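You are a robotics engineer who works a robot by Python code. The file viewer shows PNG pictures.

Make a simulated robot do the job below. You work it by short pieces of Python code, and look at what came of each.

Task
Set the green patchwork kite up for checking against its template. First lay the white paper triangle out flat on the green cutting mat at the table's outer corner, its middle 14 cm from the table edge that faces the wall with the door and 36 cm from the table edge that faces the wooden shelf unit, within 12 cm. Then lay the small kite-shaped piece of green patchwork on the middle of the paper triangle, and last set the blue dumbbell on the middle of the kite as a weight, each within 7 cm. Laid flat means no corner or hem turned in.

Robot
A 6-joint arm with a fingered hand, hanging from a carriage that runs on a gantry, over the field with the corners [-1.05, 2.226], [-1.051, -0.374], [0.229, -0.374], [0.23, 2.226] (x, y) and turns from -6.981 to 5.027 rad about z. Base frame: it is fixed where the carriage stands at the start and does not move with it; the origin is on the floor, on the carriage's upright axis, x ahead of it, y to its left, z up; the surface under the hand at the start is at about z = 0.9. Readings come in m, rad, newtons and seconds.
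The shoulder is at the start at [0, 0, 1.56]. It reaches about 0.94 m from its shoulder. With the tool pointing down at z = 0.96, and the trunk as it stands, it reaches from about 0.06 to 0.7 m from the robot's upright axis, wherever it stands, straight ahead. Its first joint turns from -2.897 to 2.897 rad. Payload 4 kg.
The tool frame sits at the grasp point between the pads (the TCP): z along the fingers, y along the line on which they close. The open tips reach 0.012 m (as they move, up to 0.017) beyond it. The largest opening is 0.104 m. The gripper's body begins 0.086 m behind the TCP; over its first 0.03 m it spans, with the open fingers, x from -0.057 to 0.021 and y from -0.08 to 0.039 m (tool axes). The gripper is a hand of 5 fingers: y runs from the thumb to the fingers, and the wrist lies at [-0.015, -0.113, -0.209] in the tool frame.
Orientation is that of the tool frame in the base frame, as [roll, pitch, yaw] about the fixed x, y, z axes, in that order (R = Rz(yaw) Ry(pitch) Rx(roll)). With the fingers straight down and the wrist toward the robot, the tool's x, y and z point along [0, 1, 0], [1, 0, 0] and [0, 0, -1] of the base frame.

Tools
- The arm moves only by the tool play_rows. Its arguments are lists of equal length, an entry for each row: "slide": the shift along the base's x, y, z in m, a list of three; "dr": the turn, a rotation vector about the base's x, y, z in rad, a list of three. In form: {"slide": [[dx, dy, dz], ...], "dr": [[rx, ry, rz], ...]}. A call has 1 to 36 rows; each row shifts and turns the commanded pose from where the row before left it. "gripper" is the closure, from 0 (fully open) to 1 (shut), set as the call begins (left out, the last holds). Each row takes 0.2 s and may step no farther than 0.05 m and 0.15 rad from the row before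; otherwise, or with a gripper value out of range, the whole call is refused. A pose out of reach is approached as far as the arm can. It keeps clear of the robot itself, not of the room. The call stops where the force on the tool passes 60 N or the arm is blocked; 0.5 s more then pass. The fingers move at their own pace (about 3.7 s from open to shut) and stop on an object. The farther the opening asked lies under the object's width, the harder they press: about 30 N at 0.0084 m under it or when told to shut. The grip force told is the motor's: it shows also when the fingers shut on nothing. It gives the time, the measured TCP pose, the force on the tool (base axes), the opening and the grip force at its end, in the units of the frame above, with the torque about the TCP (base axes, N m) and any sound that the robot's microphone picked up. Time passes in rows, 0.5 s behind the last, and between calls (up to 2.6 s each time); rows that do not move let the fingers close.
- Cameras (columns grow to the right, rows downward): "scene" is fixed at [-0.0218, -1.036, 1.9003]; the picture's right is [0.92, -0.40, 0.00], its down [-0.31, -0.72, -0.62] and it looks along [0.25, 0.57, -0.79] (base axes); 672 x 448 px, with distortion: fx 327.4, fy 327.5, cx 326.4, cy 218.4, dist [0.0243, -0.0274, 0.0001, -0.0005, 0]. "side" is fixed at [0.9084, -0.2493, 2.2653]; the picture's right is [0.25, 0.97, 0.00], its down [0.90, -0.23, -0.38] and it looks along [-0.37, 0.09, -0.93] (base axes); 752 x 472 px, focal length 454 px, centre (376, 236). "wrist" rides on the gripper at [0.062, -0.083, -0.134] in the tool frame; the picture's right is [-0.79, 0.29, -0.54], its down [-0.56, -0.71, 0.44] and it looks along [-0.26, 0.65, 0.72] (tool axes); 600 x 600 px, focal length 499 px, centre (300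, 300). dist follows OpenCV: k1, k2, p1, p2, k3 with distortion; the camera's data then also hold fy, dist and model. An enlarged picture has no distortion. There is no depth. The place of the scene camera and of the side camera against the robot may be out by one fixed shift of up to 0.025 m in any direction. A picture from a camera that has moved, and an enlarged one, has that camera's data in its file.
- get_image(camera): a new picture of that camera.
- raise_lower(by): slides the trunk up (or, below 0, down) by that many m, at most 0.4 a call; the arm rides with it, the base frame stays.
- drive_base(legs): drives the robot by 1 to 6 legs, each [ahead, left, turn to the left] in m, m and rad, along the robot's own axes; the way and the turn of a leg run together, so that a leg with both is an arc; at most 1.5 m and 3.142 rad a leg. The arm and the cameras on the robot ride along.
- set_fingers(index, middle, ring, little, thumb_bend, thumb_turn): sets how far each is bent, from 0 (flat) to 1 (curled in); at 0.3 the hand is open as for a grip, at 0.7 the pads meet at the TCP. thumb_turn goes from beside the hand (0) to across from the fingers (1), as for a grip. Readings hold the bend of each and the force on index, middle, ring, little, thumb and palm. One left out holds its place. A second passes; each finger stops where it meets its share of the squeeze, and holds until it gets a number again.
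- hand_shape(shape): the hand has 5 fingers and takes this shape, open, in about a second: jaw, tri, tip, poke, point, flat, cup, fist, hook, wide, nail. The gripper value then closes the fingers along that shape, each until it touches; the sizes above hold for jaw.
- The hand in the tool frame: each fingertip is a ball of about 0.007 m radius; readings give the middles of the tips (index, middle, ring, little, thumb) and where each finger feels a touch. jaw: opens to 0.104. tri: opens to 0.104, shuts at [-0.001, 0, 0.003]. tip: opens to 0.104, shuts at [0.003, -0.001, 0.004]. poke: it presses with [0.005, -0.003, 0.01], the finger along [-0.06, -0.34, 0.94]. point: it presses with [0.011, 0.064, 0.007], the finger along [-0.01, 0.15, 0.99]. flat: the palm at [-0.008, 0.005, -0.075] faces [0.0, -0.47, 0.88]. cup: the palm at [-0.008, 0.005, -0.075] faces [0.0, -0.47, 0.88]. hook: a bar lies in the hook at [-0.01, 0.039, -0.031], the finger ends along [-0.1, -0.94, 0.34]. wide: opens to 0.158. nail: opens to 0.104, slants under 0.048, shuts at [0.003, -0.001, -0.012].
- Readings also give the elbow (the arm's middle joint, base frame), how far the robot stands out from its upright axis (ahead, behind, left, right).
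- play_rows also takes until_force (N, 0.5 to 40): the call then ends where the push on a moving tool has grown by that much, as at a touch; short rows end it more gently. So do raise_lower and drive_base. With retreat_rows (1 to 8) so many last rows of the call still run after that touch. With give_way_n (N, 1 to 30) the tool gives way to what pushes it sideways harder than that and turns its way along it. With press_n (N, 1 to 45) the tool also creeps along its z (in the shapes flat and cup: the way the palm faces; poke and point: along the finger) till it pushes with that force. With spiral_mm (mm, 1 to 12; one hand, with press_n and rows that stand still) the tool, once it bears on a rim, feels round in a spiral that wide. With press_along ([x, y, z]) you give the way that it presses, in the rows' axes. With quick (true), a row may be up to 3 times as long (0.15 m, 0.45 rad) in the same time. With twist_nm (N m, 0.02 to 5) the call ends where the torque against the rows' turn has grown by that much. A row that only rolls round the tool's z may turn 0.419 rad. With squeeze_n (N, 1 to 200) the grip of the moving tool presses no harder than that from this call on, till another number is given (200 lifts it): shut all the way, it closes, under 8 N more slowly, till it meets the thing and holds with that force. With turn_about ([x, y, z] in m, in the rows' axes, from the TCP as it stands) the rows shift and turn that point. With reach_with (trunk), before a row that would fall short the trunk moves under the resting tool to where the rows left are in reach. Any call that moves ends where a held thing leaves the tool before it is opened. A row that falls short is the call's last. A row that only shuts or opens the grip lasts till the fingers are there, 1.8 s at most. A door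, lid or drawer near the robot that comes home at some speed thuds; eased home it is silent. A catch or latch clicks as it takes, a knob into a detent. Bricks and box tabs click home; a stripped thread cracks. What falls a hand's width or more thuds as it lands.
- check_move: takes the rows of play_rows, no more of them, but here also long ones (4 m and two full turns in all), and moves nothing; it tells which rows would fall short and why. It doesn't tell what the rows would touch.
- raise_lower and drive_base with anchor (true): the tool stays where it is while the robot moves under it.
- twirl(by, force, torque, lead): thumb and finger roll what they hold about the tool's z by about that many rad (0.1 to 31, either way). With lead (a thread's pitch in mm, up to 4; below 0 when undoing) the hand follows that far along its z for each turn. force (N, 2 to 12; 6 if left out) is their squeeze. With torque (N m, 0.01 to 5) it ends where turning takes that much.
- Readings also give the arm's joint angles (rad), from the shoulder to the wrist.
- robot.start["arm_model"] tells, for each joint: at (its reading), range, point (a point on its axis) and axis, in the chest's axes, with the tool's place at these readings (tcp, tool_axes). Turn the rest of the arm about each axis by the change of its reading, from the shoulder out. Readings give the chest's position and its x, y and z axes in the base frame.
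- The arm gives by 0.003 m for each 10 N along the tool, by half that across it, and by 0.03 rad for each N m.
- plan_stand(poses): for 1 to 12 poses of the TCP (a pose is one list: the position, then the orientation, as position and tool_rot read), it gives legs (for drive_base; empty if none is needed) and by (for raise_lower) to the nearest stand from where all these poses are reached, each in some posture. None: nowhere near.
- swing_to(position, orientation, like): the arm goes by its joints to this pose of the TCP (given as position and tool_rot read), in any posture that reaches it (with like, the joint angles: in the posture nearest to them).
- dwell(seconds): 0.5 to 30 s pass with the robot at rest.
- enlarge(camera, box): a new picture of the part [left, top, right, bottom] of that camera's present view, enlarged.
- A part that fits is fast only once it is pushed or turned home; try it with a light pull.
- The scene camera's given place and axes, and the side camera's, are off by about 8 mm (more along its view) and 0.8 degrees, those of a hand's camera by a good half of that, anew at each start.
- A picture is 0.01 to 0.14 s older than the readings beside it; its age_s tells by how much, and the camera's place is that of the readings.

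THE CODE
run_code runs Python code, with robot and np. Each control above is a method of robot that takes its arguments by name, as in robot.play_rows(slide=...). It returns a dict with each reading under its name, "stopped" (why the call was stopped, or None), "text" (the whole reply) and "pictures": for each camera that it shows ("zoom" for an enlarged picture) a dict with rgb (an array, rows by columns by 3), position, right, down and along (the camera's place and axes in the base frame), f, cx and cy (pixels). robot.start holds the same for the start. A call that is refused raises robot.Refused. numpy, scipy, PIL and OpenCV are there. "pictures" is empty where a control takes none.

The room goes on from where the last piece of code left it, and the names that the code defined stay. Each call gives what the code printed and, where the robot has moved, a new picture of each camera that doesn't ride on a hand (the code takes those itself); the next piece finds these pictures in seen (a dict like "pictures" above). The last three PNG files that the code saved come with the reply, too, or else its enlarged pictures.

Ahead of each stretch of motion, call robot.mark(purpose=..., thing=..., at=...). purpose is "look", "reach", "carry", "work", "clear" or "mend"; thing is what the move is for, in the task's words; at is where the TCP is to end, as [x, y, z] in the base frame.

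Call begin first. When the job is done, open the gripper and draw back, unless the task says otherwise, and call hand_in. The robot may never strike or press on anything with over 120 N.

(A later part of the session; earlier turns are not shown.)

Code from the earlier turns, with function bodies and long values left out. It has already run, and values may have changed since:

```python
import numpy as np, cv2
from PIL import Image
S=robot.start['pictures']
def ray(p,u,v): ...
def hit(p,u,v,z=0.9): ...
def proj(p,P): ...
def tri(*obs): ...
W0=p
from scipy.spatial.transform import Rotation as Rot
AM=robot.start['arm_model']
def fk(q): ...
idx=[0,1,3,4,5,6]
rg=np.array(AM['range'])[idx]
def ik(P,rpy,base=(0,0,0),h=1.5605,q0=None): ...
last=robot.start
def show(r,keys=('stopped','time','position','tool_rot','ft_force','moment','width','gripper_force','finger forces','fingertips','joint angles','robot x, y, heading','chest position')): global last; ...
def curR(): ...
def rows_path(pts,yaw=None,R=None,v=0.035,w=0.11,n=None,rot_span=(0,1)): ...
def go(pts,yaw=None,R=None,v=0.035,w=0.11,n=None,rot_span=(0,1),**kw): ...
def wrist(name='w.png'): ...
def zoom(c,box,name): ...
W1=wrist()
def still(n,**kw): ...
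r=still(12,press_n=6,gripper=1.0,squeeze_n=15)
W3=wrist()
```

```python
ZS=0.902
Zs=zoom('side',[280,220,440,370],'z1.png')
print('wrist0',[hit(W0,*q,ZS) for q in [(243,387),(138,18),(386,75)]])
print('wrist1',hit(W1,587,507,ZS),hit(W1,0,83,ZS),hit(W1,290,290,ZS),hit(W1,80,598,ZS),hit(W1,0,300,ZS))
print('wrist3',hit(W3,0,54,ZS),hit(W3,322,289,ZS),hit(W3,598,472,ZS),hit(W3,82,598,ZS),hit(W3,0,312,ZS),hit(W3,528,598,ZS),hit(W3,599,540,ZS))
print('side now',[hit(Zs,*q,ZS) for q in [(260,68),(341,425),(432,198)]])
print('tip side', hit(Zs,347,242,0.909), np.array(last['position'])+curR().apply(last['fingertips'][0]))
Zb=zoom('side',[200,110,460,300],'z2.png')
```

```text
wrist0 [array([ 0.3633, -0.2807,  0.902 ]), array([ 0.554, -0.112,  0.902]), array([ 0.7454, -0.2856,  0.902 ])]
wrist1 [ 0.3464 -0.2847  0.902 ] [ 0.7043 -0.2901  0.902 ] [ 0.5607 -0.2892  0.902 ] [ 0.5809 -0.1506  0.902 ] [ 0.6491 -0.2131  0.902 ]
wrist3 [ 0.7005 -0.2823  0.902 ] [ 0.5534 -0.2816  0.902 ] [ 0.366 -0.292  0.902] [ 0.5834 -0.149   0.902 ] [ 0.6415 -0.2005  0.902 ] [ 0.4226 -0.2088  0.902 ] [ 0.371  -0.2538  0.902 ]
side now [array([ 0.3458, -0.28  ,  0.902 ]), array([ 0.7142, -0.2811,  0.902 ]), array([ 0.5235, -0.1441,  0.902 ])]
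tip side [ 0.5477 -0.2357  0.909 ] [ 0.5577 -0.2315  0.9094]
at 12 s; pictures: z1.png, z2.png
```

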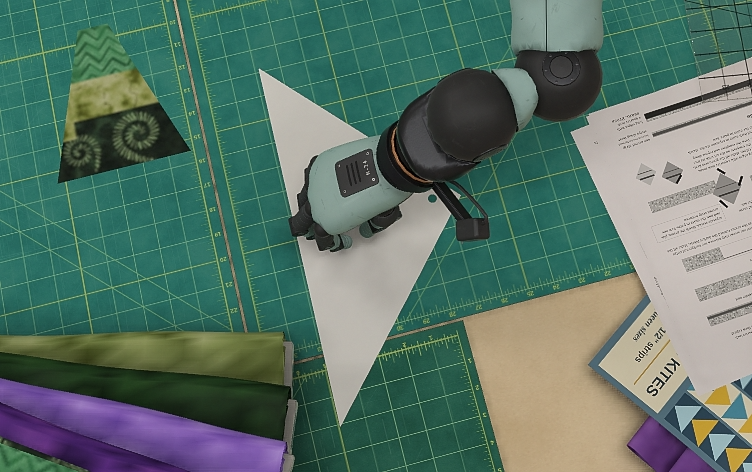

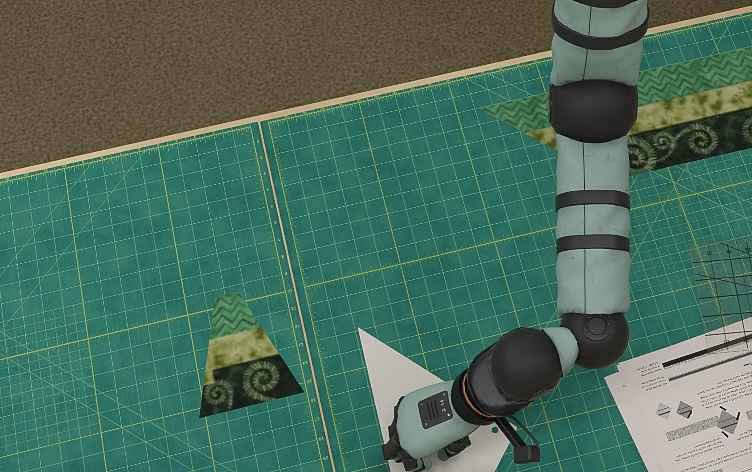

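```python
OFF=np.array([0.012,0.003,0])
def sd(p,u,v,z=ZS): return hit(p,u,v,z)+OFF
print('strip tip',sd(Zb,481,109),'edge',sd(Zb,258,114),'mat',sd(Zb,260,122),'kite',[sd(Zb,*q) for q in [(216,296),(240,293),(304,392),(200,417)]])
PAP=np.array([[0.356,-0.277],[0.726,-0.279],[0.54,-0.112]]);T0=np.array([0.545,-0.207])
KITE=np.array([[0.266,-0.449],[0.268,-0.42],[0.428,-0.363],[0.427,-0.497]])
def R2(a): return np.array([[np.cos(a),-np.sin(a)],[np.sin(a),np.cos(a)]])
# path: straight -x, quarter circle, straight -y
rad=0.20;XE=0.14;YE=-0.735
L1=T0[0]-(XE+rad);L2=rad*np.pi/2;L3=(T0[1]-rad)-YE
def path(s):
    if s<L1: return np.array([T0[0]-s,T0[1]]),0.
    if s<L1+L2:
        a=(s-L1)/rad;return np.array([XE+rad-rad*np.sin(a),T0[1]-rad+rad*np.cos(a)]),a
    return np.array([XE,T0[1]-rad-(s-L1-L2)]),np.pi/2
def dens(P): return np.concatenate([np.linspace(P[i],P[(i+1)%len(P)],40) for i in range(len(P))])
SS=np.linspace(0,L1+L2+L3,18)
for s in SS:
    t,a=path(s);Q=t+(PAP-T0)@R2(a).T
    print(round(s,3),t,round(a,2),'gap',np.linalg.norm(dens(Q)[:,None]-dens(KITE)[None],axis=2).min().round(3),'minx',Q[:,0].min().round(3),'lead',Q[0])
def margin(q): return float(np.min(np.minimum(q[idx]-rg[:,0],rg[:,1]-q[idx])))
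res=[]
for bx,by in [(0.19,0.06),(0.1,-0.05),(0.05,-0.1),(0.0,-0.1),(0,-0.2),(0.05,-0.2),(0,-0.25),(0.05,-0.25),(0,-0.3)]:
  for h in [1.56,1.46,1.36]:
    for y0 in [-0.3,0,0.3]:
        q=np.array(last['joint angles']);ok=''
        for s in SS:
            t,a=path(s);q,e,zs=ik([*t,0.913],[np.pi,0,y0+a],(bx,by,0),h,q)
            ok+='#' if e<1e-4 and margin(q)>0.12 else ('+' if e<1e-4 else '.')
        print(bx,by,h,y0,ok)
```

```text
strip tip [ 0.0777 -0.0423  0.902 ] edge [ 0.0073 -0.3478  0.902 ] mat [ 0.0209 -0.3474  0.902 ] kite [array([ 0.2681, -0.4497,  0.902 ]), array([ 0.2718, -0.4185,  0.902 ]), array([ 0.4272, -0.363 ,  0.902 ]), array([ 0.427 , -0.4958,  0.902 ])]
0.0 [ 0.545 -0.207] 0.0 gap 0.086 minx 0.356 lead [ 0.356 -0.277]
0.05 [ 0.4952 -0.207 ] 0.0 gap 0.085 minx 0.306 lead [ 0.3062 -0.277 ]
0.1 [ 0.4453 -0.207 ] 0.0 gap 0.085 minx 0.256 lead [ 0.2563 -0.277 ]
0.149 [ 0.3955 -0.207 ] 0.0 gap 0.085 minx 0.207 lead [ 0.2065 -0.277 ]
0.199 [ 0.3457 -0.207 ] 0.0 gap 0.085 minx 0.157 lead [ 0.1567 -0.277 ]
0.249 [ 0.2962 -0.2119] 0.22 gap 0.105 minx 0.127 lead [ 0.1271 -0.3216]
0.299 [ 0.2494 -0.2287] 0.47 gap 0.108 minx 0.113 lead [ 0.1126 -0.3767]
0.349 [ 0.2083 -0.2565] 0.72 gap 0.092 minx 0.112 lead [ 0.1122 -0.4337]
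0.399 [ 0.1752 -0.2937] 0.97 gap 0.077 minx 0.094 lead [ 0.1258 -0.4891]
0.448 [ 0.1524 -0.3378] 1.22 gap 0.066 minx 0.061 lead [ 0.1526 -0.5393]
0.498 [ 0.1411 -0.3862] 1.47 gap 0.059 minx 0.046 lead [ 0.1911 -0.5815]
0.548 [ 0.14  -0.436] 1.57 gap 0.055 minx 0.045 lead [ 0.21  -0.625]
0.598 [ 0.14   -0.4858] 1.57 gap 0.055 minx 0.045 lead [ 0.21   -0.6748]
0.648 [ 0.14   -0.5357] 1.57 gap 0.055 minx 0.045 lead [ 0.21   -0.7247]
0.698 [ 0.14   -0.5855] 1.57 gap 0.054 minx 0.045 lead [ 0.21   -0.7745]
0.747 [ 0.14   -0.6353] 1.57 gap 0.054 minx 0.045 lead [ 0.21   -0.8243]
0.797 [ 0.14   -0.6852] 1.57 gap 0.077 minx 0.045 lead [ 0.21   -0.8742]
0.847 [ 0.14  -0.735] 1.57 gap 0.118 minx 0.045 lead [ 0.21  -0.924]
0.19 0.06 1.56 -0.3 ++.++#######......
0.19 0.06 1.56 0 ########+.#.......
0.19 0.06 1.56 0.3 #######...........
0.19 0.06 1.46 -0.3 .....+##....#.....
0.19 0.06 1.46 0 .....##...........
0.19 0.06 1.46 0.3 ++####............
0.19 0.06 1.36 -0.3 ......+#..........
0.19 0.06 1.36 0 ......++..........
0.19 0.06 1.36 0.3 .....++...........
0.1 -0.05 1.56 -0.3 #.....####.+##....
0.1 -0.05 1.56 0 #+...###+...++....
0.1 -0.05 1.56 0.3 ########....#.....
0.1 -0.05 1.46 -0.3 .......#......+#..
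0.1 -0.05 1.46 0 ......#+......#...
0.1 -0.05 1.46 0.3 .....##...........
0.1 -0.05 1.36 -0.3 ..................
0.1 -0.05 1.36 0 ........+.........
0.1 -0.05 1.36 0.3 .......+..........
0.05 -0.1 1.56 -0.3 .+.....###+++###..
0.05 -0.1 1.56 0 #+....###....##...
0.05 -0.1 1.56 0.3 ###++###.....#....
0.05 -0.1 1.46 -0.3 ........#......+#.
0.05 -0.1 1.46 0 .......#.......#..
0.05 -0.1 1.46 0.3 ......#...........
0.05 -0.1 1.36 -0.3 ..................
0.05 -0.1 1.36 0 ..................
0.05 -0.1 1.36 0.3 ..................
0.0 -0.1 1.56 -0.3 ..+....#########..
0.0 -0.1 1.56 0 .#+...####..+##...
0.0 -0.1 1.56 0.3 ####+####....#....
0.0 -0.1 1.46 -0.3 ........#+.....##.
0.0 -0.1 1.46 0 +......##......#..
0.0 -0.1 1.46 0.3 +.....##..........
0.0 -0.1 1.36 -0.3 ..................
0.0 -0.1 1.36 0 ..................
0.0 -0.1 1.36 0.3 ........+.........
0 -0.2 1.56 -0.3 ..+.....##+......+
0 -0.2 1.56 0 .#.....+##....+##.
0 -0.2 1.56 0.3 ##+...+##+........
0 -0.2 1.46 -0.3 ..................
0 -0.2 1.46 0 +.......#.........
0 -0.2 1.46 0.3 .......++.........
0 -0.2 1.36 -0.3 ..................
0 -0.2 1.36 0 ..................
0 -0.2 1.36 0.3 ..................
0.05 -0.2 1.56 -0.3 .+......#....++###
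0.05 -0.2 1.56 0 #.......#+........
0.05 -0.2 1.56 0.3 #+......#+........
0.05 -0.2 1.46 -0.3 ........+.........
0.05 -0.2 1.46 0 ........#.........
0.05 -0.2 1.46 0.3 ........+.........
0.05 -0.2 1.36 -0.3 ..................
0.05 -0.2 1.36 0 ..................
0.05 -0.2 1.36 0.3 ..................
0 -0.25 1.56 -0.3 ..+.......#+......
0 -0.25 1.56 0 ..+......#+.......
0 -0.25 1.56 0.3 .#+....+##........
0 -0.25 1.46 -0.3 ..................
0 -0.25 1.46 0 +........#........
0 -0.25 1.46 0.3 ........#.........
0 -0.25 1.36 -0.3 ..................
0 -0.25 1.36 0 ..................
0 -0.25 1.36 0.3 ..................
0.05 -0.25 1.56 -0.3 .+.......#+.......
0.05 -0.25 1.56 0 .+.......#+.......
0.05 -0.25 1.56 0.3 #+......#+........
0.05 -0.25 1.46 -0.3 ..................
0.05 -0.25 1.46 0 ..................
0.05 -0.25 1.46 0.3 ........#.........
0.05 -0.25 1.36 -0.3 ..................
0.05 -0.25 1.36 0 ..................
0.05 -0.25 1.36 0.3 ..................
0 -0.3 1.56 -0.3 ..........#++.....
0 -0.3 1.56 0 ..#......#......+#
0 -0.3 1.56 0.3 .#+......#+.......
0 -0.3 1.46 -0.3 .........+........
0 -0.3 1.46 0 ..................
0 -0.3 1.46 0.3 +........#........
0 -0.3 1.36 -0.3 ..................
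0 -0.3 1.36 0 ..................
0 -0.3 1.36 0.3 ..................
at 12 s; pictures: none, as the robot has not moved
```

```python
import time,itertools
t0=time.time();best=[]
keys=[0,L1,L1+0.2*L2,L1+L2,L1+L2+L3]
for bx,by,h,y0 in itertools.product([-0.15,-0.1,-0.05,0],[-0.12,-0.17,-0.22,-0.27],[1.56,1.6,1.64],[-0.15,0,0.15]):
    m=9;q=np.array(AM['at'])*0+[0.5,0.3,0,1.0,0,-0.8,0];worst=0
    for s in keys:
        t,a=path(s);q1,e,zs=ik([*t,0.913],[np.pi,0,y0+a],(bx,by,0),h,q);worst=max(worst,e)
        m=min(m,margin(q1))
        if e>0.04:break
    best.append((round(worst,4),-m,bx,by,h,y0))
best.sort();print(best[:6],time.time()-t0)
for b in [(-0.015,0.06,0),(-0.05,0.0,0),(-0.15,-0.3,0),(-0.2,-0.33,0),(-0.25,-0.36,0)]:
    q=np.array(last['joint angles']);print(b)
    for s in SS[4:]:
        t,a=path(s);q,e,zs=ik([*t,0.913],[np.pi,0,a],b,1.56,q);print('  ',round(s,2),q,round(e,4),round(margin(q),2))
```

```text
[(0.0388, -2.220446049250313e-16, 0, -0.27, 1.6, 0.15), (0.0401, -0.10886923231445692, 0, -0.12, 1.64, 0.15), (0.0405, -0.050379515907012035, -0.05, -0.22, 1.56, 0.15), (0.0405, -2.220446049250313e-16, 0, -0.22, 1.6, 0.15), (0.0413, -0.038048478829082244, 0, -0.22, 1.6, 0), (0.0427, -0.05547388587204205, -0.05, -0.12, 1.56, 0)] 4.278418064117432
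(-0.015, 0.06, 0)
   0.2 [ 0.2256  0.1775  0.      1.2581  1.1807 -0.8838  0.2089] 0.0 0.29
   0.25 [ 0.3469 -0.0408  0.      1.5324  0.9207 -0.8796  0.105 ] 0.0 0.55
   0.3 [ 0.6621 -0.1979  0.      1.692   0.4002 -0.8549  0.0497] 0.0 0.87
   0.35 [ 1.1217 -0.2087  0.      1.7024 -0.2457 -0.8504 -0.0312] 0.0 0.86
   0.4 [ 1.464  -0.0672  0.      1.5624 -0.7913 -0.8737 -0.0896] 0.0 0.67
   0.45 [ 1.6092  0.1583  0.      1.2869 -1.1084 -0.8772 -0.1877] 0.0 0.36
   0.5 [ 1.6399  0.4319  0.      0.8591 -1.1896 -0.866  -0.4403] 0.0 0.28
   0.55 [ 1.6148  0.7672  0.      0.213  -0.9578 -0.7451 -0.8587] 0.0 0.18
   0.6 [ 1.5937  0.8509  0.      0.1053 -0.8542 -0.6944 -0.932 ] 0.0287 0.07
   0.65 [ 1.5785  0.8769  0.      0.1194 -0.7981 -0.6829 -0.9405] 0.0596 0.08
   0.7 [ 1.5652  0.8998  0.      0.1328 -0.7434 -0.6692 -0.9518] 0.0916 0.1
   0.75 [ 1.5536  0.9203  0.      0.145  -0.6911 -0.6535 -0.9646] 0.1246 0.11
   0.8 [ 1.5437  0.9389  0.      0.1559 -0.6422 -0.6361 -0.9782] 0.1587 0.12
   0.85 [ 1.5354  0.9561  0.      0.1652 -0.5974 -0.6175 -0.9915] 0.1938 0.13
(-0.05, 0.0, 0)
   0.2 [ 0.0474  0.2477  0.      1.1515  1.3036 -0.8979  0.2775] 0.0 0.16
   0.25 [ 0.1075  0.0115  0.      1.4699  1.1359 -0.8916  0.1352] 0.0 0.33
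   0.3 [ 0.3318 -0.1948  0.      1.6862  0.7024 -0.866   0.0854] 0.0 0.76
   0.35 [ 0.7938 -0.2844  0.      1.7656  0.0519 -0.8354  0.0077] 0.0 0.8
   0.4 [ 1.2632 -0.2022  0.      1.6939 -0.6024 -0.8611 -0.0746] 0.0 0.86
   0.45 [ 1.4978  0.0002  0.      1.4847 -1.0469 -0.8857 -0.1239] 0.0 0.42
   0.5 [ 1.5643  0.2497  0.      1.1513 -1.2472 -0.8882 -0.2697] 0.0 0.22
   0.55 [ 1.562   0.4585  0.      0.8119 -1.1891 -0.8653 -0.4741] 0.0 0.28
   0.6 [ 1.5491  0.6818  0.      0.3964 -0.9964 -0.7718 -0.7208] 0.0 0.36
   0.65 [ 1.5301  0.8429  0.      0.1142 -0.8374 -0.6706 -0.8889] 0.0236 0.08
   0.7 [ 1.5199  0.8698  0.      0.1266 -0.7834 -0.6616 -0.8995] 0.0545 0.09
   0.75 [ 1.5108  0.8935  0.      0.1386 -0.7306 -0.65   -0.9126] 0.0864 0.1
   0.8 [ 1.5029  0.9147  0.      0.1496 -0.68   -0.6361 -0.9271] 0.1194 0.11
   0.85 [ 1.4963  0.9339  0.      0.1595 -0.6327 -0.6204 -0.942 ] 0.1535 0.12
(-0.15, -0.3, 0)
   0.2 [-0.5319  0.8496  0.      0.0349  1.0386 -0.9345  1.2496] 0.0136 0.0
   0.25 [-0.6204  0.5224  0.      0.6665  1.4265 -0.9762  0.6601] 0.0 0.04
   0.3 [-0.6586  0.2348  0.      1.1356  1.4661 -0.9363  0.3539] 0.009 0.0
   0.35 [-0.6745 -0.0127  0.      1.4906  1.4045 -0.9152  0.1529] 0.0 0.06
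   0.4 [-0.5533 -0.2576  0.      1.7324  1.047  -0.8815  0.1385] 0.0 0.42
   0.45 [-0.085  -0.4275  0.      1.8632  0.3758 -0.8008  0.0823] 0.0 0.7
   0.5 [ 0.6476 -0.4046  0.      1.8478 -0.4698 -0.8132 -0.096 ] 0.0 0.72
   0.55 [ 0.968  -0.2772  0.      1.7515 -0.8717 -0.8664 -0.1231] 0.0 0.59
   0.6 [ 1.0997 -0.1644  0.      1.6539 -1.0094 -0.8848 -0.1146] 0.0 0.46
   0.65 [ 1.1852 -0.0451  0.      1.5339 -1.0895 -0.8905 -0.1212] 0.0 0.38
   0.7 [ 1.2431  0.0782  0.      1.3904 -1.1221 -0.8862 -0.1536] 0.0 0.34
   0.75 [ 1.2838  0.2067  0.      1.2196 -1.1139 -0.8723 -0.2166] 0.0 0.35
   0.8 [ 1.3126  0.3461  0.      1.011  -1.0684 -0.8448 -0.3142] 0.0 0.4
   0.85 [ 1.3317  0.5122  0.      0.7319 -0.9808 -0.7904 -0.4593] 0.0 0.49
(-0.2, -0.33, 0)
   0.2 [-0.5198  0.8901  0.      0.0349  0.9597 -0.9179  1.2868] 0.0475 0.0
   0.25 [-0.588   0.8405  0.      0.0349  1.0084 -0.8476  1.1437] 0.0031 0.0
   0.3 [-0.6441  0.777   0.      0.0349  1.0251 -0.7513  1.0105] 0.0456 0.0
   0.35 [-0.6791  0.698   0.      0.0349  1.0095 -0.6281  0.9045] 0.0943 0.0
   0.4 [-0.6804  0.5981  0.      0.0349  0.9593 -0.4494  0.8209] 0.1403 0.0
   0.45 [-0.6213  0.4629  0.      0.0349  0.8708 -0.145   0.7537] 0.1797 0.0
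   0.5 [-0.4097  0.3164  0.      0.0349  0.7029  0.3325  0.5896] 0.2087 0.0
   0.55 [ 0.9402  0.5267  0.      0.0349 -0.8356 -0.2302 -0.6607] 0.1654 0.0
   0.6 [ 1.0125  0.5869  0.      0.0349 -0.841  -0.3222 -0.667 ] 0.1479 0.0
   0.65 [ 1.0691  0.6422  0.      0.0349 -0.8369 -0.3896 -0.6732] 0.1281 0.0
   0.7 [ 1.1138  0.693   0.      0.0349 -0.8243 -0.4384 -0.6815] 0.1063 0.0
   0.75 [ 1.1496  0.7394  0.      0.0349 -0.8042 -0.4727 -0.6925] 0.0827 0.0
   0.8 [ 1.1783  0.7817  0.      0.0349 -0.7778 -0.4957 -0.7066] 0.0575 0.0
   0.85 [ 1.2016  0.8204  0.      0.0349 -0.7464 -0.5095 -0.7232] 0.0308 0.0
(-0.25, -0.36, 0)
   0.2 [-0.5083  0.9252  0.      0.0373  0.882  -0.8993  1.3249] 0.0829 0.0
   0.25 [-0.5687  0.8779  0.      0.0446  0.9374 -0.8317  1.1602] 0.0375 0.01
   0.3 [-0.6138  0.827   0.      0.0349  0.9532 -0.7354  1.0104] 0.0125 0.0
   0.35 [-0.6348  0.7609  0.      0.0349  0.9394 -0.6224  0.8746] 0.063 0.0
   0.4 [-0.6159  0.6833  0.      0.0349  0.8833 -0.4716  0.7466] 0.1114 0.0
   0.45 [-0.5199  0.5986  0.      0.0349  0.7586 -0.257   0.5906] 0.1541 0.0
   0.5 [ 0.4164  0.567   0.      0.0349 -0.4265 -0.0626 -0.2234] 0.1785 0.0
   0.55 [ 0.6636  0.593   0.      0.0349 -0.6541 -0.1887 -0.4521] 0.1586 0.0
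   0.6 [ 0.7769  0.63    0.      0.0349 -0.6954 -0.2651 -0.5069] 0.143 0.0
   0.65 [ 0.8647  0.6702  0.      0.0349 -0.7156 -0.3287 -0.5452] 0.1249 0.0
   0.7 [ 0.9343  0.7107  0.      0.0349 -0.7213 -0.3787 -0.5753] 0.1047 0.0
   0.75 [ 0.9903  0.7499  0.      0.0349 -0.7162 -0.4166 -0.6015] 0.0826 0.0
   0.8 [ 1.0358  0.7872  0.      0.0349 -0.7026 -0.444  -0.6261] 0.0587 0.0
   0.85 [ 1.0732  0.8223  0.      0.0349 -0.6825 -0.4624 -0.6502] 0.0333 0.0
at 12 s; pictures: none, as the robot has not moved
```

```python
robot.mark(purpose='mend',thing='white paper triangle',at=[0.545,-0.207,0.913])
def Rt(yaw,tilt=0.007,pitch=0): return Rot.from_euler('xyz',[np.pi-tilt,pitch,yaw])
rv=(Rt(0)*curR().inv()).as_rotvec()
d=np.array([0.545,-0.207,0.918])-last['position']
r=robot.play_rows(slide=[[0,0,d[2]]]+[[d[0]/6,d[1]/6,0]]*6+[[0,0,-0.001]]*3,dr=[[0,0,0]]+[(rv/6).tolist()]*6+[[0,0,0]]*3,gripper=0.22);show(r)
r=still(8,press_n=7);print(r['text'])
W4=wrist()
```

```text
stopped None
  time 14.3
  position [0.545, -0.2048, 0.9142]
  tool_rot [3.137, 0.003, 0.002]
  ft_force [-0.3, 0.3, 0.3]
  moment [-0.04, 0.01, 0.01]
  width 0.0812
  gripper_force 0.0
  finger forces [0.1, 0.1, 0.0, 0.1, 0.0, 0.0]
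  fingertips [[0.0099, 0.0469, 0.0042], [-0.0098, 0.0479, 0.0046], [-0.0299, 0.0483, 0.0], [-0.0527, 0.0455, -0.0139], [0.0006, -0.0491, 0.0025]]
  joint angles [0.222, 0.164, 0.0, 1.279, 1.196, -0.883, 0.192]
  robot x, y, heading [0.1894, 0.062, -0.004]
  chest position [0.189, 0.0595, 1.5596]

  stopped None
  time 16.1
  position [0.5459, -0.2079, 0.9139]
  tool_rot [3.132, 0.003, 0.003]
  ft_force [-0.8, 1.9, 6.7]
  moment [-0.17, 0.05, -0.04]
  width 0.0832
  gripper_force 0.0
  finger forces [0.1, 0.0, 0.0, 0.1, 0.1, 0.0]
  fingertips [[0.0099, 0.0469, 0.0042], [-0.0089, 0.0472, 0.0043], [-0.0299, 0.0483, 0.0], [-0.0527, 0.0455, -0.0139], [0.0001, -0.0479, 0.0045]]
  joint angles [0.222, 0.164, 0.0, 1.274, 1.192, -0.876, 0.199]
  robot x, y, heading [0.1894, 0.062, -0.004]
  chest position [0.1891, 0.0595, 1.5596]

time: 16.1
position: [0.5459, -0.2079, 0.9139]
tool_rot: [3.132, 0.003, 0.003]
ft_force: [-0.8, 1.9, 6.7]
mean force: [-0.96, 0.78, 6.66]
moment: [-0.17, 0.05, -0.04]
width: 0.0832
gripper_force: 0.0
shape: jaw
bend: [0.39, 0.39, 0.39, 0.39, 0.37, 0.99]
finger forces: [0.1, 0.0, 0.0, 0.1, 0.1, 0.0]
fingertips: [[0.0099, 0.0469, 0.0042], [-0.0089, 0.0472, 0.0043], [-0.0299, 0.0483, 0.0], [-0.0527, 0.0455, -0.0139], [0.0001, -0.0479, 0.0045]]
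joint angles: [0.222, 0.164, 0.0, 1.274, 1.192, -0.876, 0.199]
elbow: [0.2845, 0.0395, 1.1956]
joints allow a turn about the tool's z of: [1.047, -2.618]
trunk travel left (down, up): [-0.51, 0.088]
robot x, y, heading: [0.1894, 0.062, -0.004]
stands out: [0.435, 0.094, 0.094, 0.339]
chest position: [0.1891, 0.0595, 1.5596]
chest axes: [[1.0, 0.0, 0.0001], [0.0, 1.0, -0.0001], [-0.0001, 0.0001, 1.0]]
at 16 s; pictures: scene, side, w.png
```

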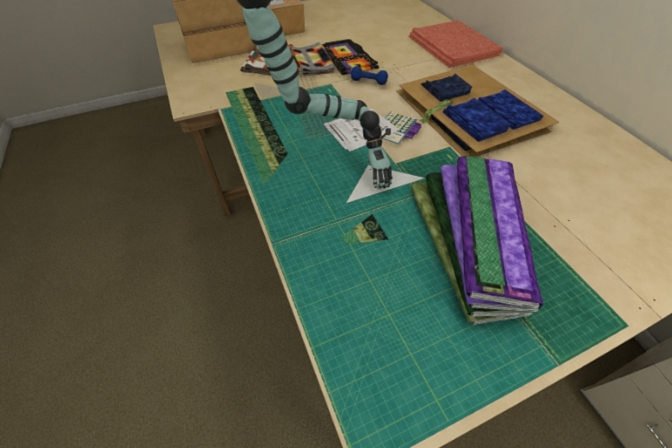

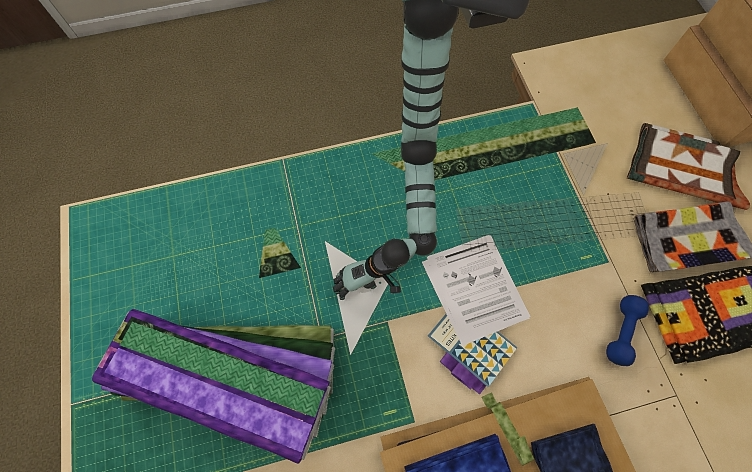

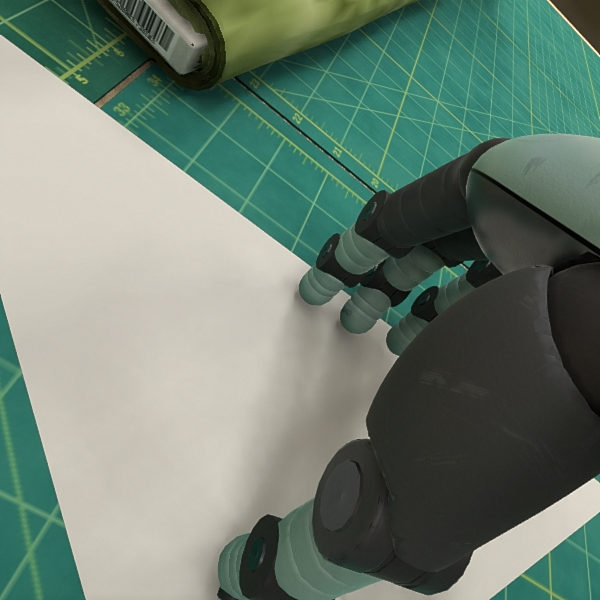

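```python
robot.mark(purpose='carry',thing='white paper triangle',at=[0.145,-0.735,0.914])
Zs0=zoom('side',[240,170,440,370],'z0.png')
r=robot.play_rows(slide=[[-0.004,0,0],[-0.008,0,0],[-0.01,0,0],[-0.01,0,0],[-0.01,0,0],[-0.008,0,0]],dr=[[-0.002,0,0]]*3+[[0,0,0]]*3,press_n=6);show(r)
W5=wrist();Zs=zoom('side',[240,170,440,370],'z1.png')
```

```text
stopped None
  time 17.8
  position [0.4979, -0.2075, 0.9136]
  tool_rot [3.128, -0.002, 0.004]
  ft_force [1.8, 1.1, 3.7]
  moment [-0.02, 0.01, 0.03]
  width 0.0803
  gripper_force 0.1
  finger forces [0.1, 0.0, 0.1, 0.0, 0.1, 0.1]
  fingertips [[0.0099, 0.0469, 0.0042], [-0.0089, 0.0472, 0.0043], [-0.0299, 0.0483, 0.0], [-0.0515, 0.044, -0.0133], [-0.0013, -0.051, 0.0023]]
  joint angles [0.251, 0.035, 0.0, 1.436, 1.196, -0.88, 0.155]
  robot x, y, heading [0.1894, 0.062, -0.004]
  chest position [0.1893, 0.0596, 1.5596]
at 18 s; pictures: scene, side, z0.png, w.png, z1.png
```

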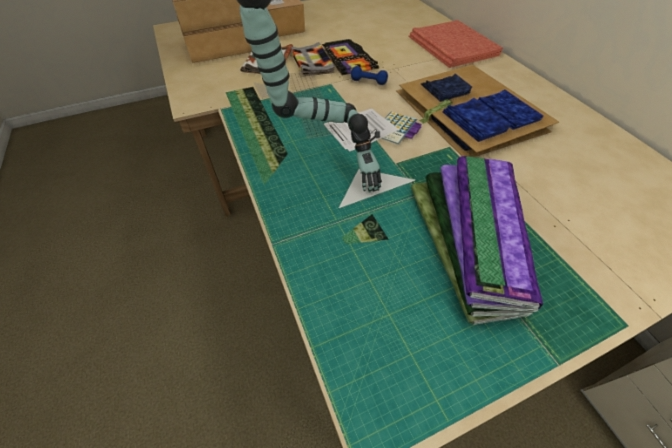

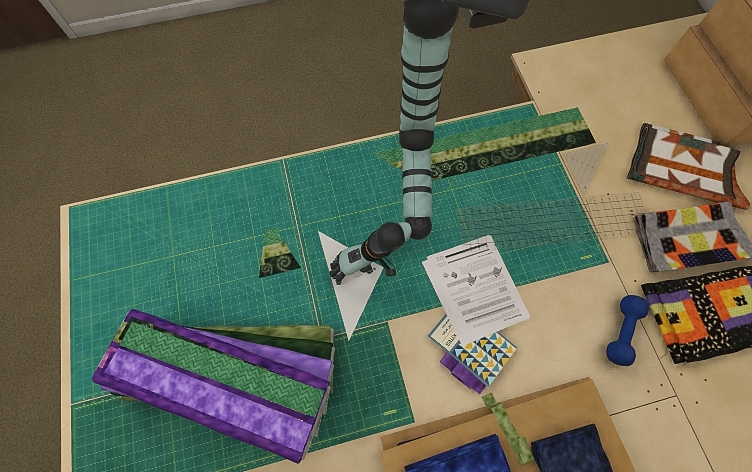

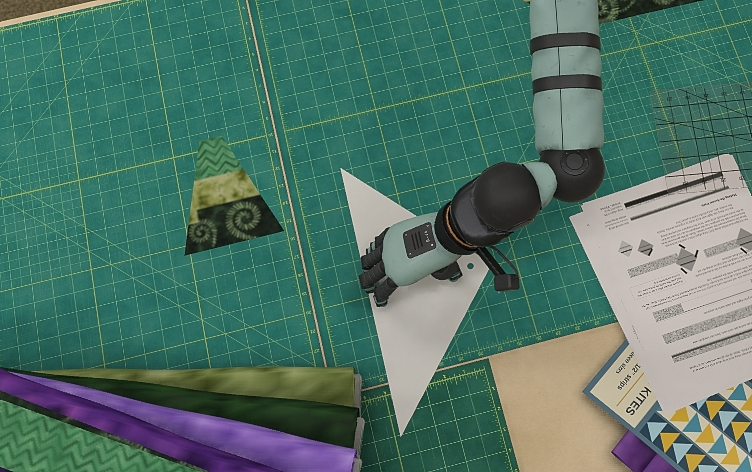

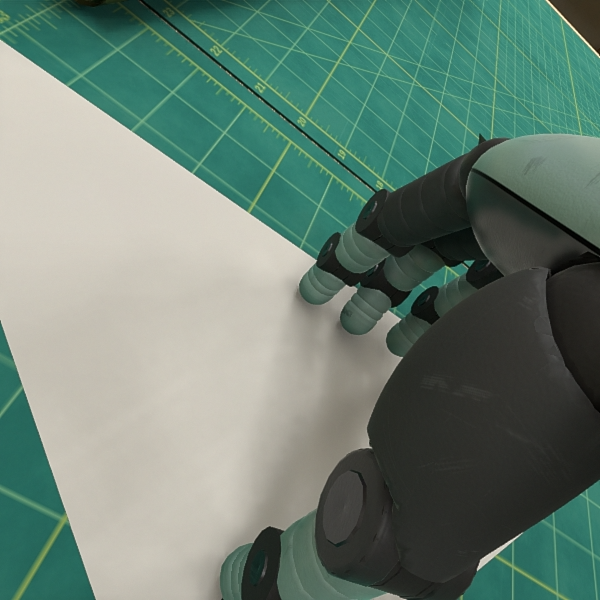

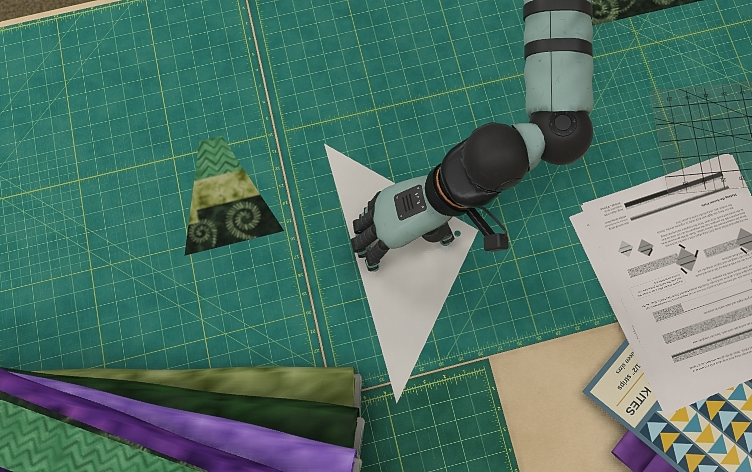

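```python
def paper(name='z1.png',c=None):
    c=proj(S['side'],np.array([*(last['position'][:2] if c is None else c),ZS])-OFF)
    Z=zoom('side',[max(0,c[0]-128),c[1]-80,max(0,c[0]-128)+256,c[1]+80],name)
    im=cv2.GaussianBlur(Z['rgb'],(3,3),0);hsv=cv2.cvtColor(im,cv2.COLOR_RGB2HSV)
    m=((hsv[...,1]<45)&(hsv[...,2]>105)&(im[...,0].astype(int)>=im[...,1].astype(int)-3)).astype(np.uint8)
    m=cv2.morphologyEx(m,cv2.MORPH_OPEN,np.ones((3,3),np.uint8))
    n,lab,st,cen=cv2.connectedComponentsWithStats(m);pts=[]
    c0=sd(Z,376,236)
    for i in range(1,n):
        if st[i,4]>150 and np.linalg.norm(sd(Z,*cen[i])-c0)<0.17:
            cs=cv2.findContours((lab==i).astype(np.uint8),cv2.RETR_EXTERNAL,cv2.CHAIN_APPROX_SIMPLE)[0]
            for cc in cs: pts+=[sd(Z,*q)[:2] for q in cc[:,0]]
    a,T=cv2.minEnclosingTriangle((np.array(pts)*1000).astype(np.float32)[:,None]);T=T[:,0]/1000
    print('paper',T.tolist().__repr__()[:0],T.round(3).tolist(),'mid',T.mean(0),'area',a/1e6)
    return T,Z
w_=np.array([1,2,2,2,2,1])/10
r=robot.play_rows(slide=[[-0.02*k,0,0] for k in w_],dr=[[0,0,0.15*k] for k in w_],press_n=8);show(r)
if r['stopped'] is None and r['ft_force'][2]>4:
    show(robot.drive_base(legs=[[-0.23,-0.015,0]],until_force=25))
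W6=wrist();T,Zs=paper()
```

```text
stopped None
  time 19.5
  position [0.4794, -0.2068, 0.9136]
  tool_rot [3.128, -0.004, 0.146]
  ft_force [3.4, -0.2, 8.4]
  moment [0.3, 0.02, -0.11]
  width 0.084
  gripper_force 0.1
  finger forces [0.1, 0.0, 0.1, 0.1, 0.1, 0.0]
  fingertips [[0.0099, 0.0469, 0.0042], [-0.0098, 0.0487, 0.0029], [-0.0299, 0.0483, 0.0], [-0.053, 0.0451, -0.0138], [0.0012, -0.0482, 0.0034]]
  joint angles [0.319, -0.079, 0.0, 1.567, 1.012, -0.873, 0.119]
  robot x, y, heading [0.1894, 0.062, -0.004]
  chest position [0.1896, 0.0593, 1.5596]

  stopped None
  time 24.6
  position [0.2484, -0.2224, 0.9138]
  tool_rot [3.128, -0.004, 0.146]
  ft_force [1.9, -0.4, 7.8]
  moment [0.2, -0.02, -0.07]
  width 0.0795
  gripper_force 0.0
  finger forces [0.0, 0.0, 0.0, 0.0, 0.0, 0.1]
  fingertips [[0.0099, 0.0469, 0.0042], [-0.0106, 0.0466, 0.0042], [-0.0299, 0.0483, 0.0], [-0.053, 0.0451, -0.0138], [-0.0001, -0.0476, 0.0028]]
  joint angles [0.321, -0.079, 0.0, 1.566, 1.011, -0.871, 0.12]
  robot x, y, heading [-0.044, 0.043, -0.0]
  chest position [-0.0397, 0.046, 1.5587]

paper  [[0.07800000160932541, -0.32899999618530273], [0.2240000069141388, -0.13500000536441803], [0.43700000643730164, -0.26100000739097595]] mid [ 0.2463 -0.2416] area 0.0298532890625
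at 25 s; pictures: scene, side, w.png, z1.png
```

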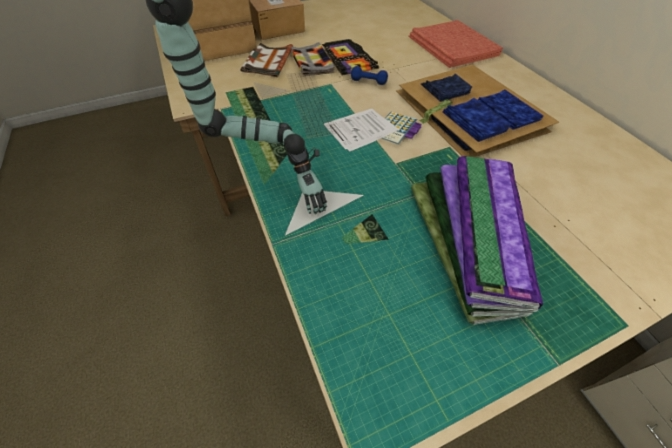

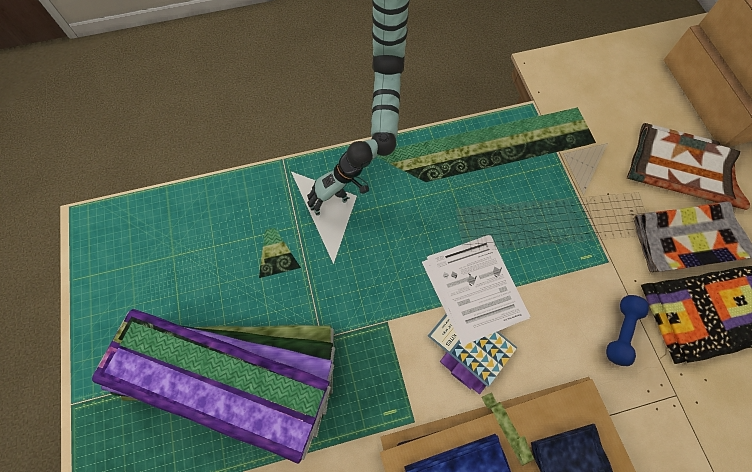

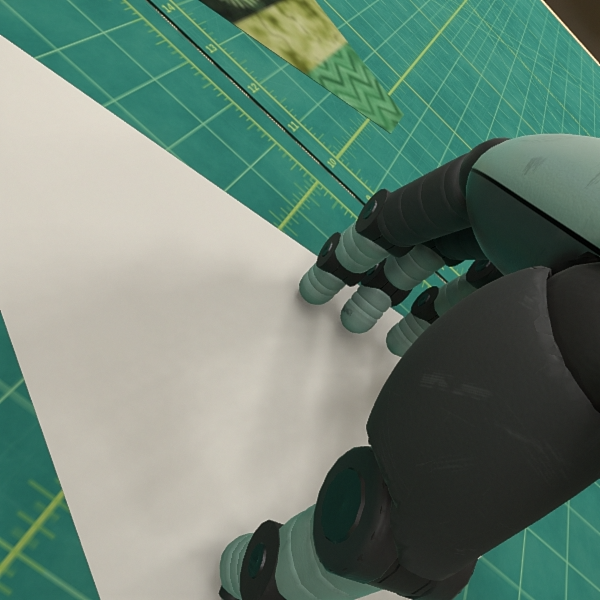

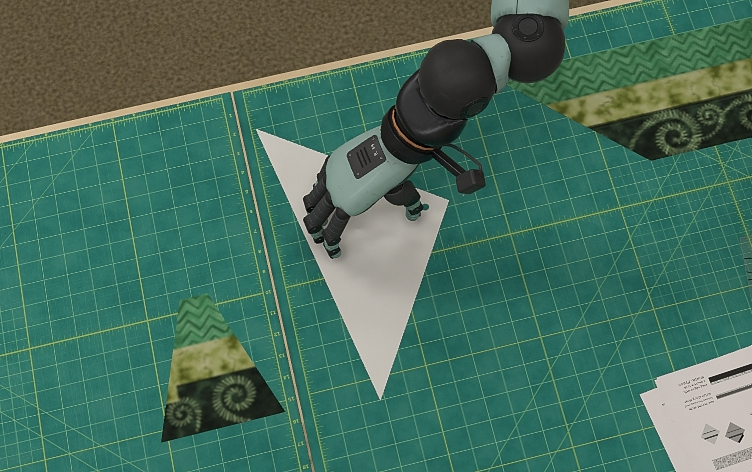

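```python
P0=np.array(last['position'][:2]);P2=np.array([0.142,-0.36]);P1=np.array([0.15,-0.245]);A=1.384
def bez(t): return (1-t)**2*P0+2*t*(1-t)*P1+t*t*P2
Tq=T.copy();q=np.array(last['joint angles'])
for t in np.linspace(0,1,8):
    Q=bez(t)+(Tq-P0)@R2(A*t).T;q,e,_=ik([*bez(t),0.913],[np.pi,0,0.146+A*t],(-0.04,0.046,0),1.559,q)
    print(round(t,2),Q.round(3).tolist(),np.linalg.norm(dens(Q)[:,None]-dens(KITE)[None],axis=2).min().round(3),round(e,4),round(margin(q),2))
def arc(t0,t1,n,tilt=0,f=6):
    ts=np.linspace(t0,t1,n+1);yaw=last['tool_rot'][2]
    sl=[[*(bez(b)-bez(a)),0] for a,b in zip(ts[:-1],ts[1:])];dr=[[0,0,A*(t1-t0)/n] for _ in range(n)]
    dr[0][0]+=tilt*np.cos(yaw);dr[0][1]+=tilt*np.sin(yaw)
    r=robot.play_rows(slide=np.array(sl).tolist(),dr=np.array(dr).tolist(),press_n=f);show(r);return r
arc(0,0.35,10,tilt=0.003,f=7)
W7=wrist();T,Zs=paper()
```

```text
0.0 [[0.078, -0.329], [0.224, -0.135], [0.437, -0.261]] 0.099 0.0 0.46
0.14 [[0.077, -0.369], [0.181, -0.15], [0.414, -0.231]] 0.12 0.0 0.82
0.29 [[0.084, -0.407], [0.143, -0.171], [0.388, -0.206]] 0.113 0.0 0.82
0.43 [[0.099, -0.442], [0.111, -0.2], [0.358, -0.185]] 0.103 0.0 0.84
0.57 [[0.122, -0.474], [0.086, -0.234], [0.325, -0.172]] 0.091 0.0 0.79
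0.71 [[0.15, -0.502], [0.067, -0.274], [0.29, -0.166]] 0.078 0.0 0.48
0.86 [[0.181, -0.527], [0.056, -0.319], [0.252, -0.169]] 0.064 0.0 0.28
1.0 [[0.215, -0.547], [0.051, -0.368], [0.215, -0.182]] 0.051 0.0 0.2
  stopped None
  time 27.4
  position [0.1919, -0.2481, 0.9133]
  tool_rot [3.126, -0.003, 0.63]
  ft_force [0.4, 2.8, 5.9]
  moment [-0.23, -0.16, 0.08]
  width 0.0793
  gripper_force 0.0
  finger forces [0.1, 0.1, 0.0, 0.1, 0.0, 0.1]
  fingertips [[0.0099, 0.0469, 0.0042], [-0.0103, 0.0492, 0.0038], [-0.0299, 0.0483, 0.0], [-0.053, 0.0451, -0.0138], [-0.0007, -0.0494, 0.0019]]
  joint angles [0.956, -0.265, 0.0, 1.745, -0.017, -0.817, 0.0]
  robot x, y, heading [-0.044, 0.043, -0.0]
  chest position [-0.0398, 0.0463, 1.5587]

paper  [[0.08799999952316284, -0.4259999990463257], [0.12399999797344208, -0.17900000512599945], [0.3709999918937683, -0.18700000643730164]] mid [ 0.1943 -0.264 ] area 0.0306071171875
at 27 s; pictures: scene, side, w.png, z1.png
```

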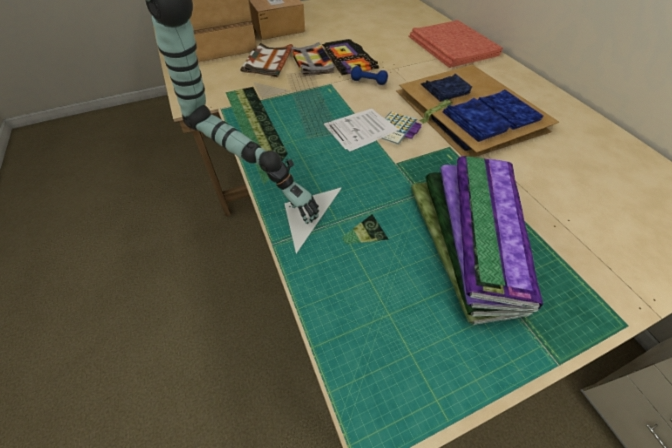

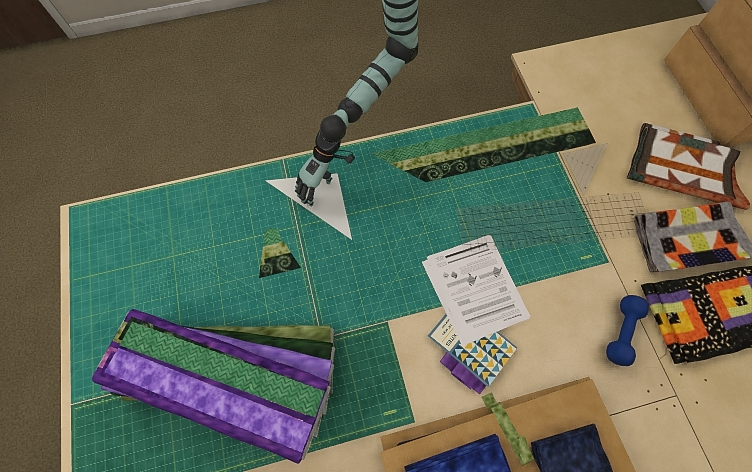

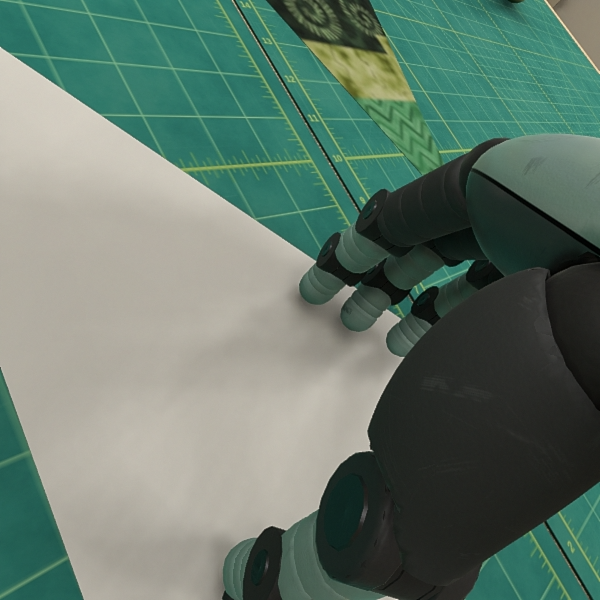

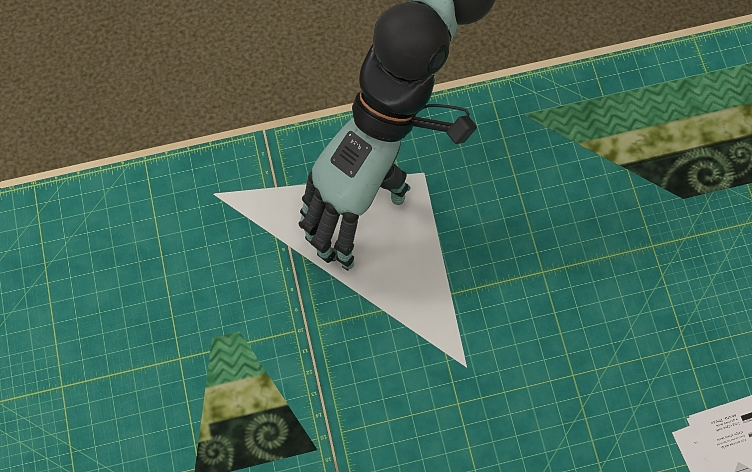

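```python
A=1.34
arc(0.35,1,18,tilt=-0.005,f=7)
W8=wrist();T,Zs=paper()
```

```text
stopped None
  time 31.4
  position [0.1416, -0.3573, 0.914]
  tool_rot [3.129, 0.0, 1.499]
  ft_force [0.9, 2.5, 6.1]
  moment [0.0, 0.08, -0.07]
  width 0.08
  gripper_force 0.1
  finger forces [0.0, 0.0, 0.1, 0.1, 0.0, 0.0]
  fingertips [[0.0099, 0.0469, 0.0042], [-0.0097, 0.047, 0.0043], [-0.0299, 0.0483, 0.0], [-0.053, 0.0451, -0.0138], [-0.0005, -0.0483, 0.0042]]
  joint angles [1.595, 0.319, 0.0, 1.04, -1.262, -0.874, -0.333]
  robot x, y, heading [-0.0439, 0.043, -0.0]
  chest position [-0.0399, 0.0462, 1.5587]

paper  [[0.20800000429153442, -0.17499999701976776], [0.1940000057220459, -0.5429999828338623], [0.035999998450279236, -0.35899999737739563]] mid [ 0.1461 -0.3586] area 0.0303461328125
at 31 s; pictures: scene, side, w.png, z1.png
```

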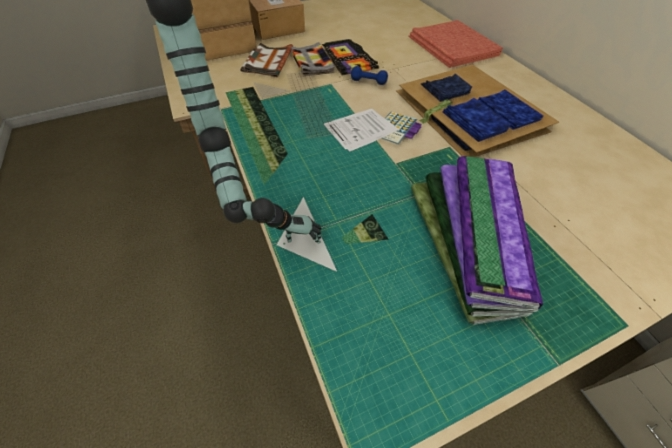

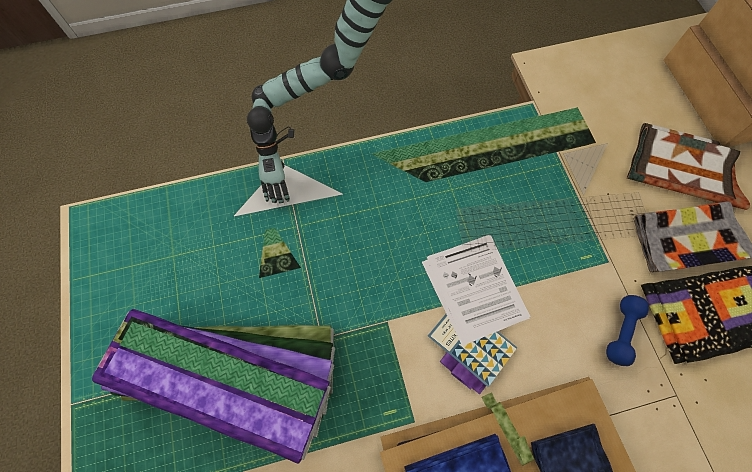

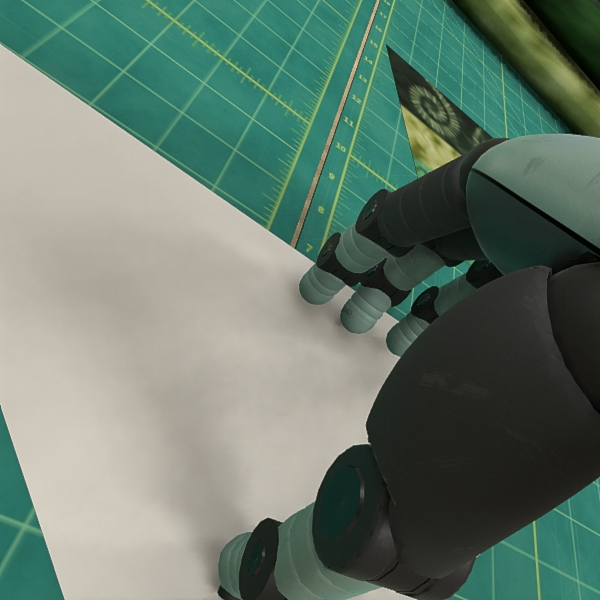

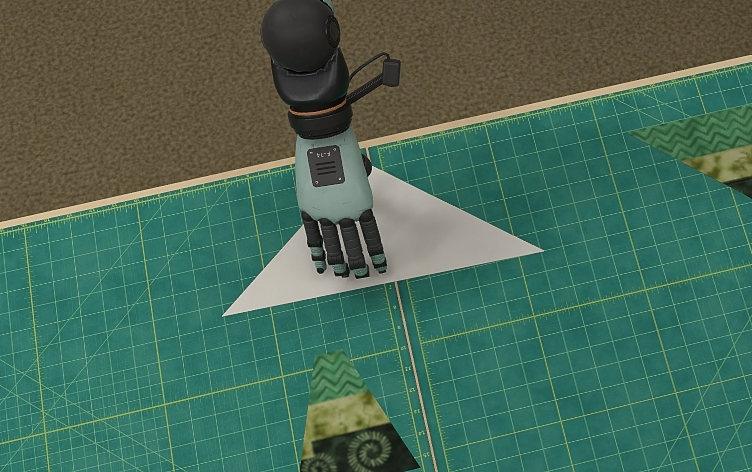

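```python
Zc=zoom('side',[40,180,200,280],'z0.png');Zc2=zoom('scene',[320,348,470,448],'z2.png')
show(robot.drive_base(legs=[[0.006,-0.377,0]],until_force=25))
W9=robot.get_image(camera='wrist')['pictures']['wrist'];T,Zs=paper()
```

```text
stopped None
  time 39.2
  position [0.1451, -0.7356, 0.9129]
  tool_rot [3.129, -0.002, 1.496]
  ft_force [0.7, 0.8, 4.2]
  moment [0.0, 0.17, -0.06]
  width 0.0778
  gripper_force 0.0
  finger forces [0.0, 0.0, 0.0, 0.0, 0.0, 0.0]
  fingertips [[0.0099, 0.0469, 0.0042], [-0.0099, 0.0479, 0.0029], [-0.0299, 0.0483, 0.0], [-0.053, 0.0451, -0.0138], [-0.001, -0.048, 0.0024]]
  joint angles [1.595, 0.321, 0.0, 1.035, -1.26, -0.873, -0.339]
  robot x, y, heading [-0.035, -0.33, -0.002]
  chest position [-0.0362, -0.3313, 1.5593]

paper  [[0.2029999941587448, -0.9269999861717224], [0.04100000113248825, -0.7459999918937683], [0.20600000023841858, -0.5619999766349792]] mid [ 0.1501 -0.7449] area 0.029798375
at 39 s; pictures: scene, side, z0.png, z2.png, z1.png
```

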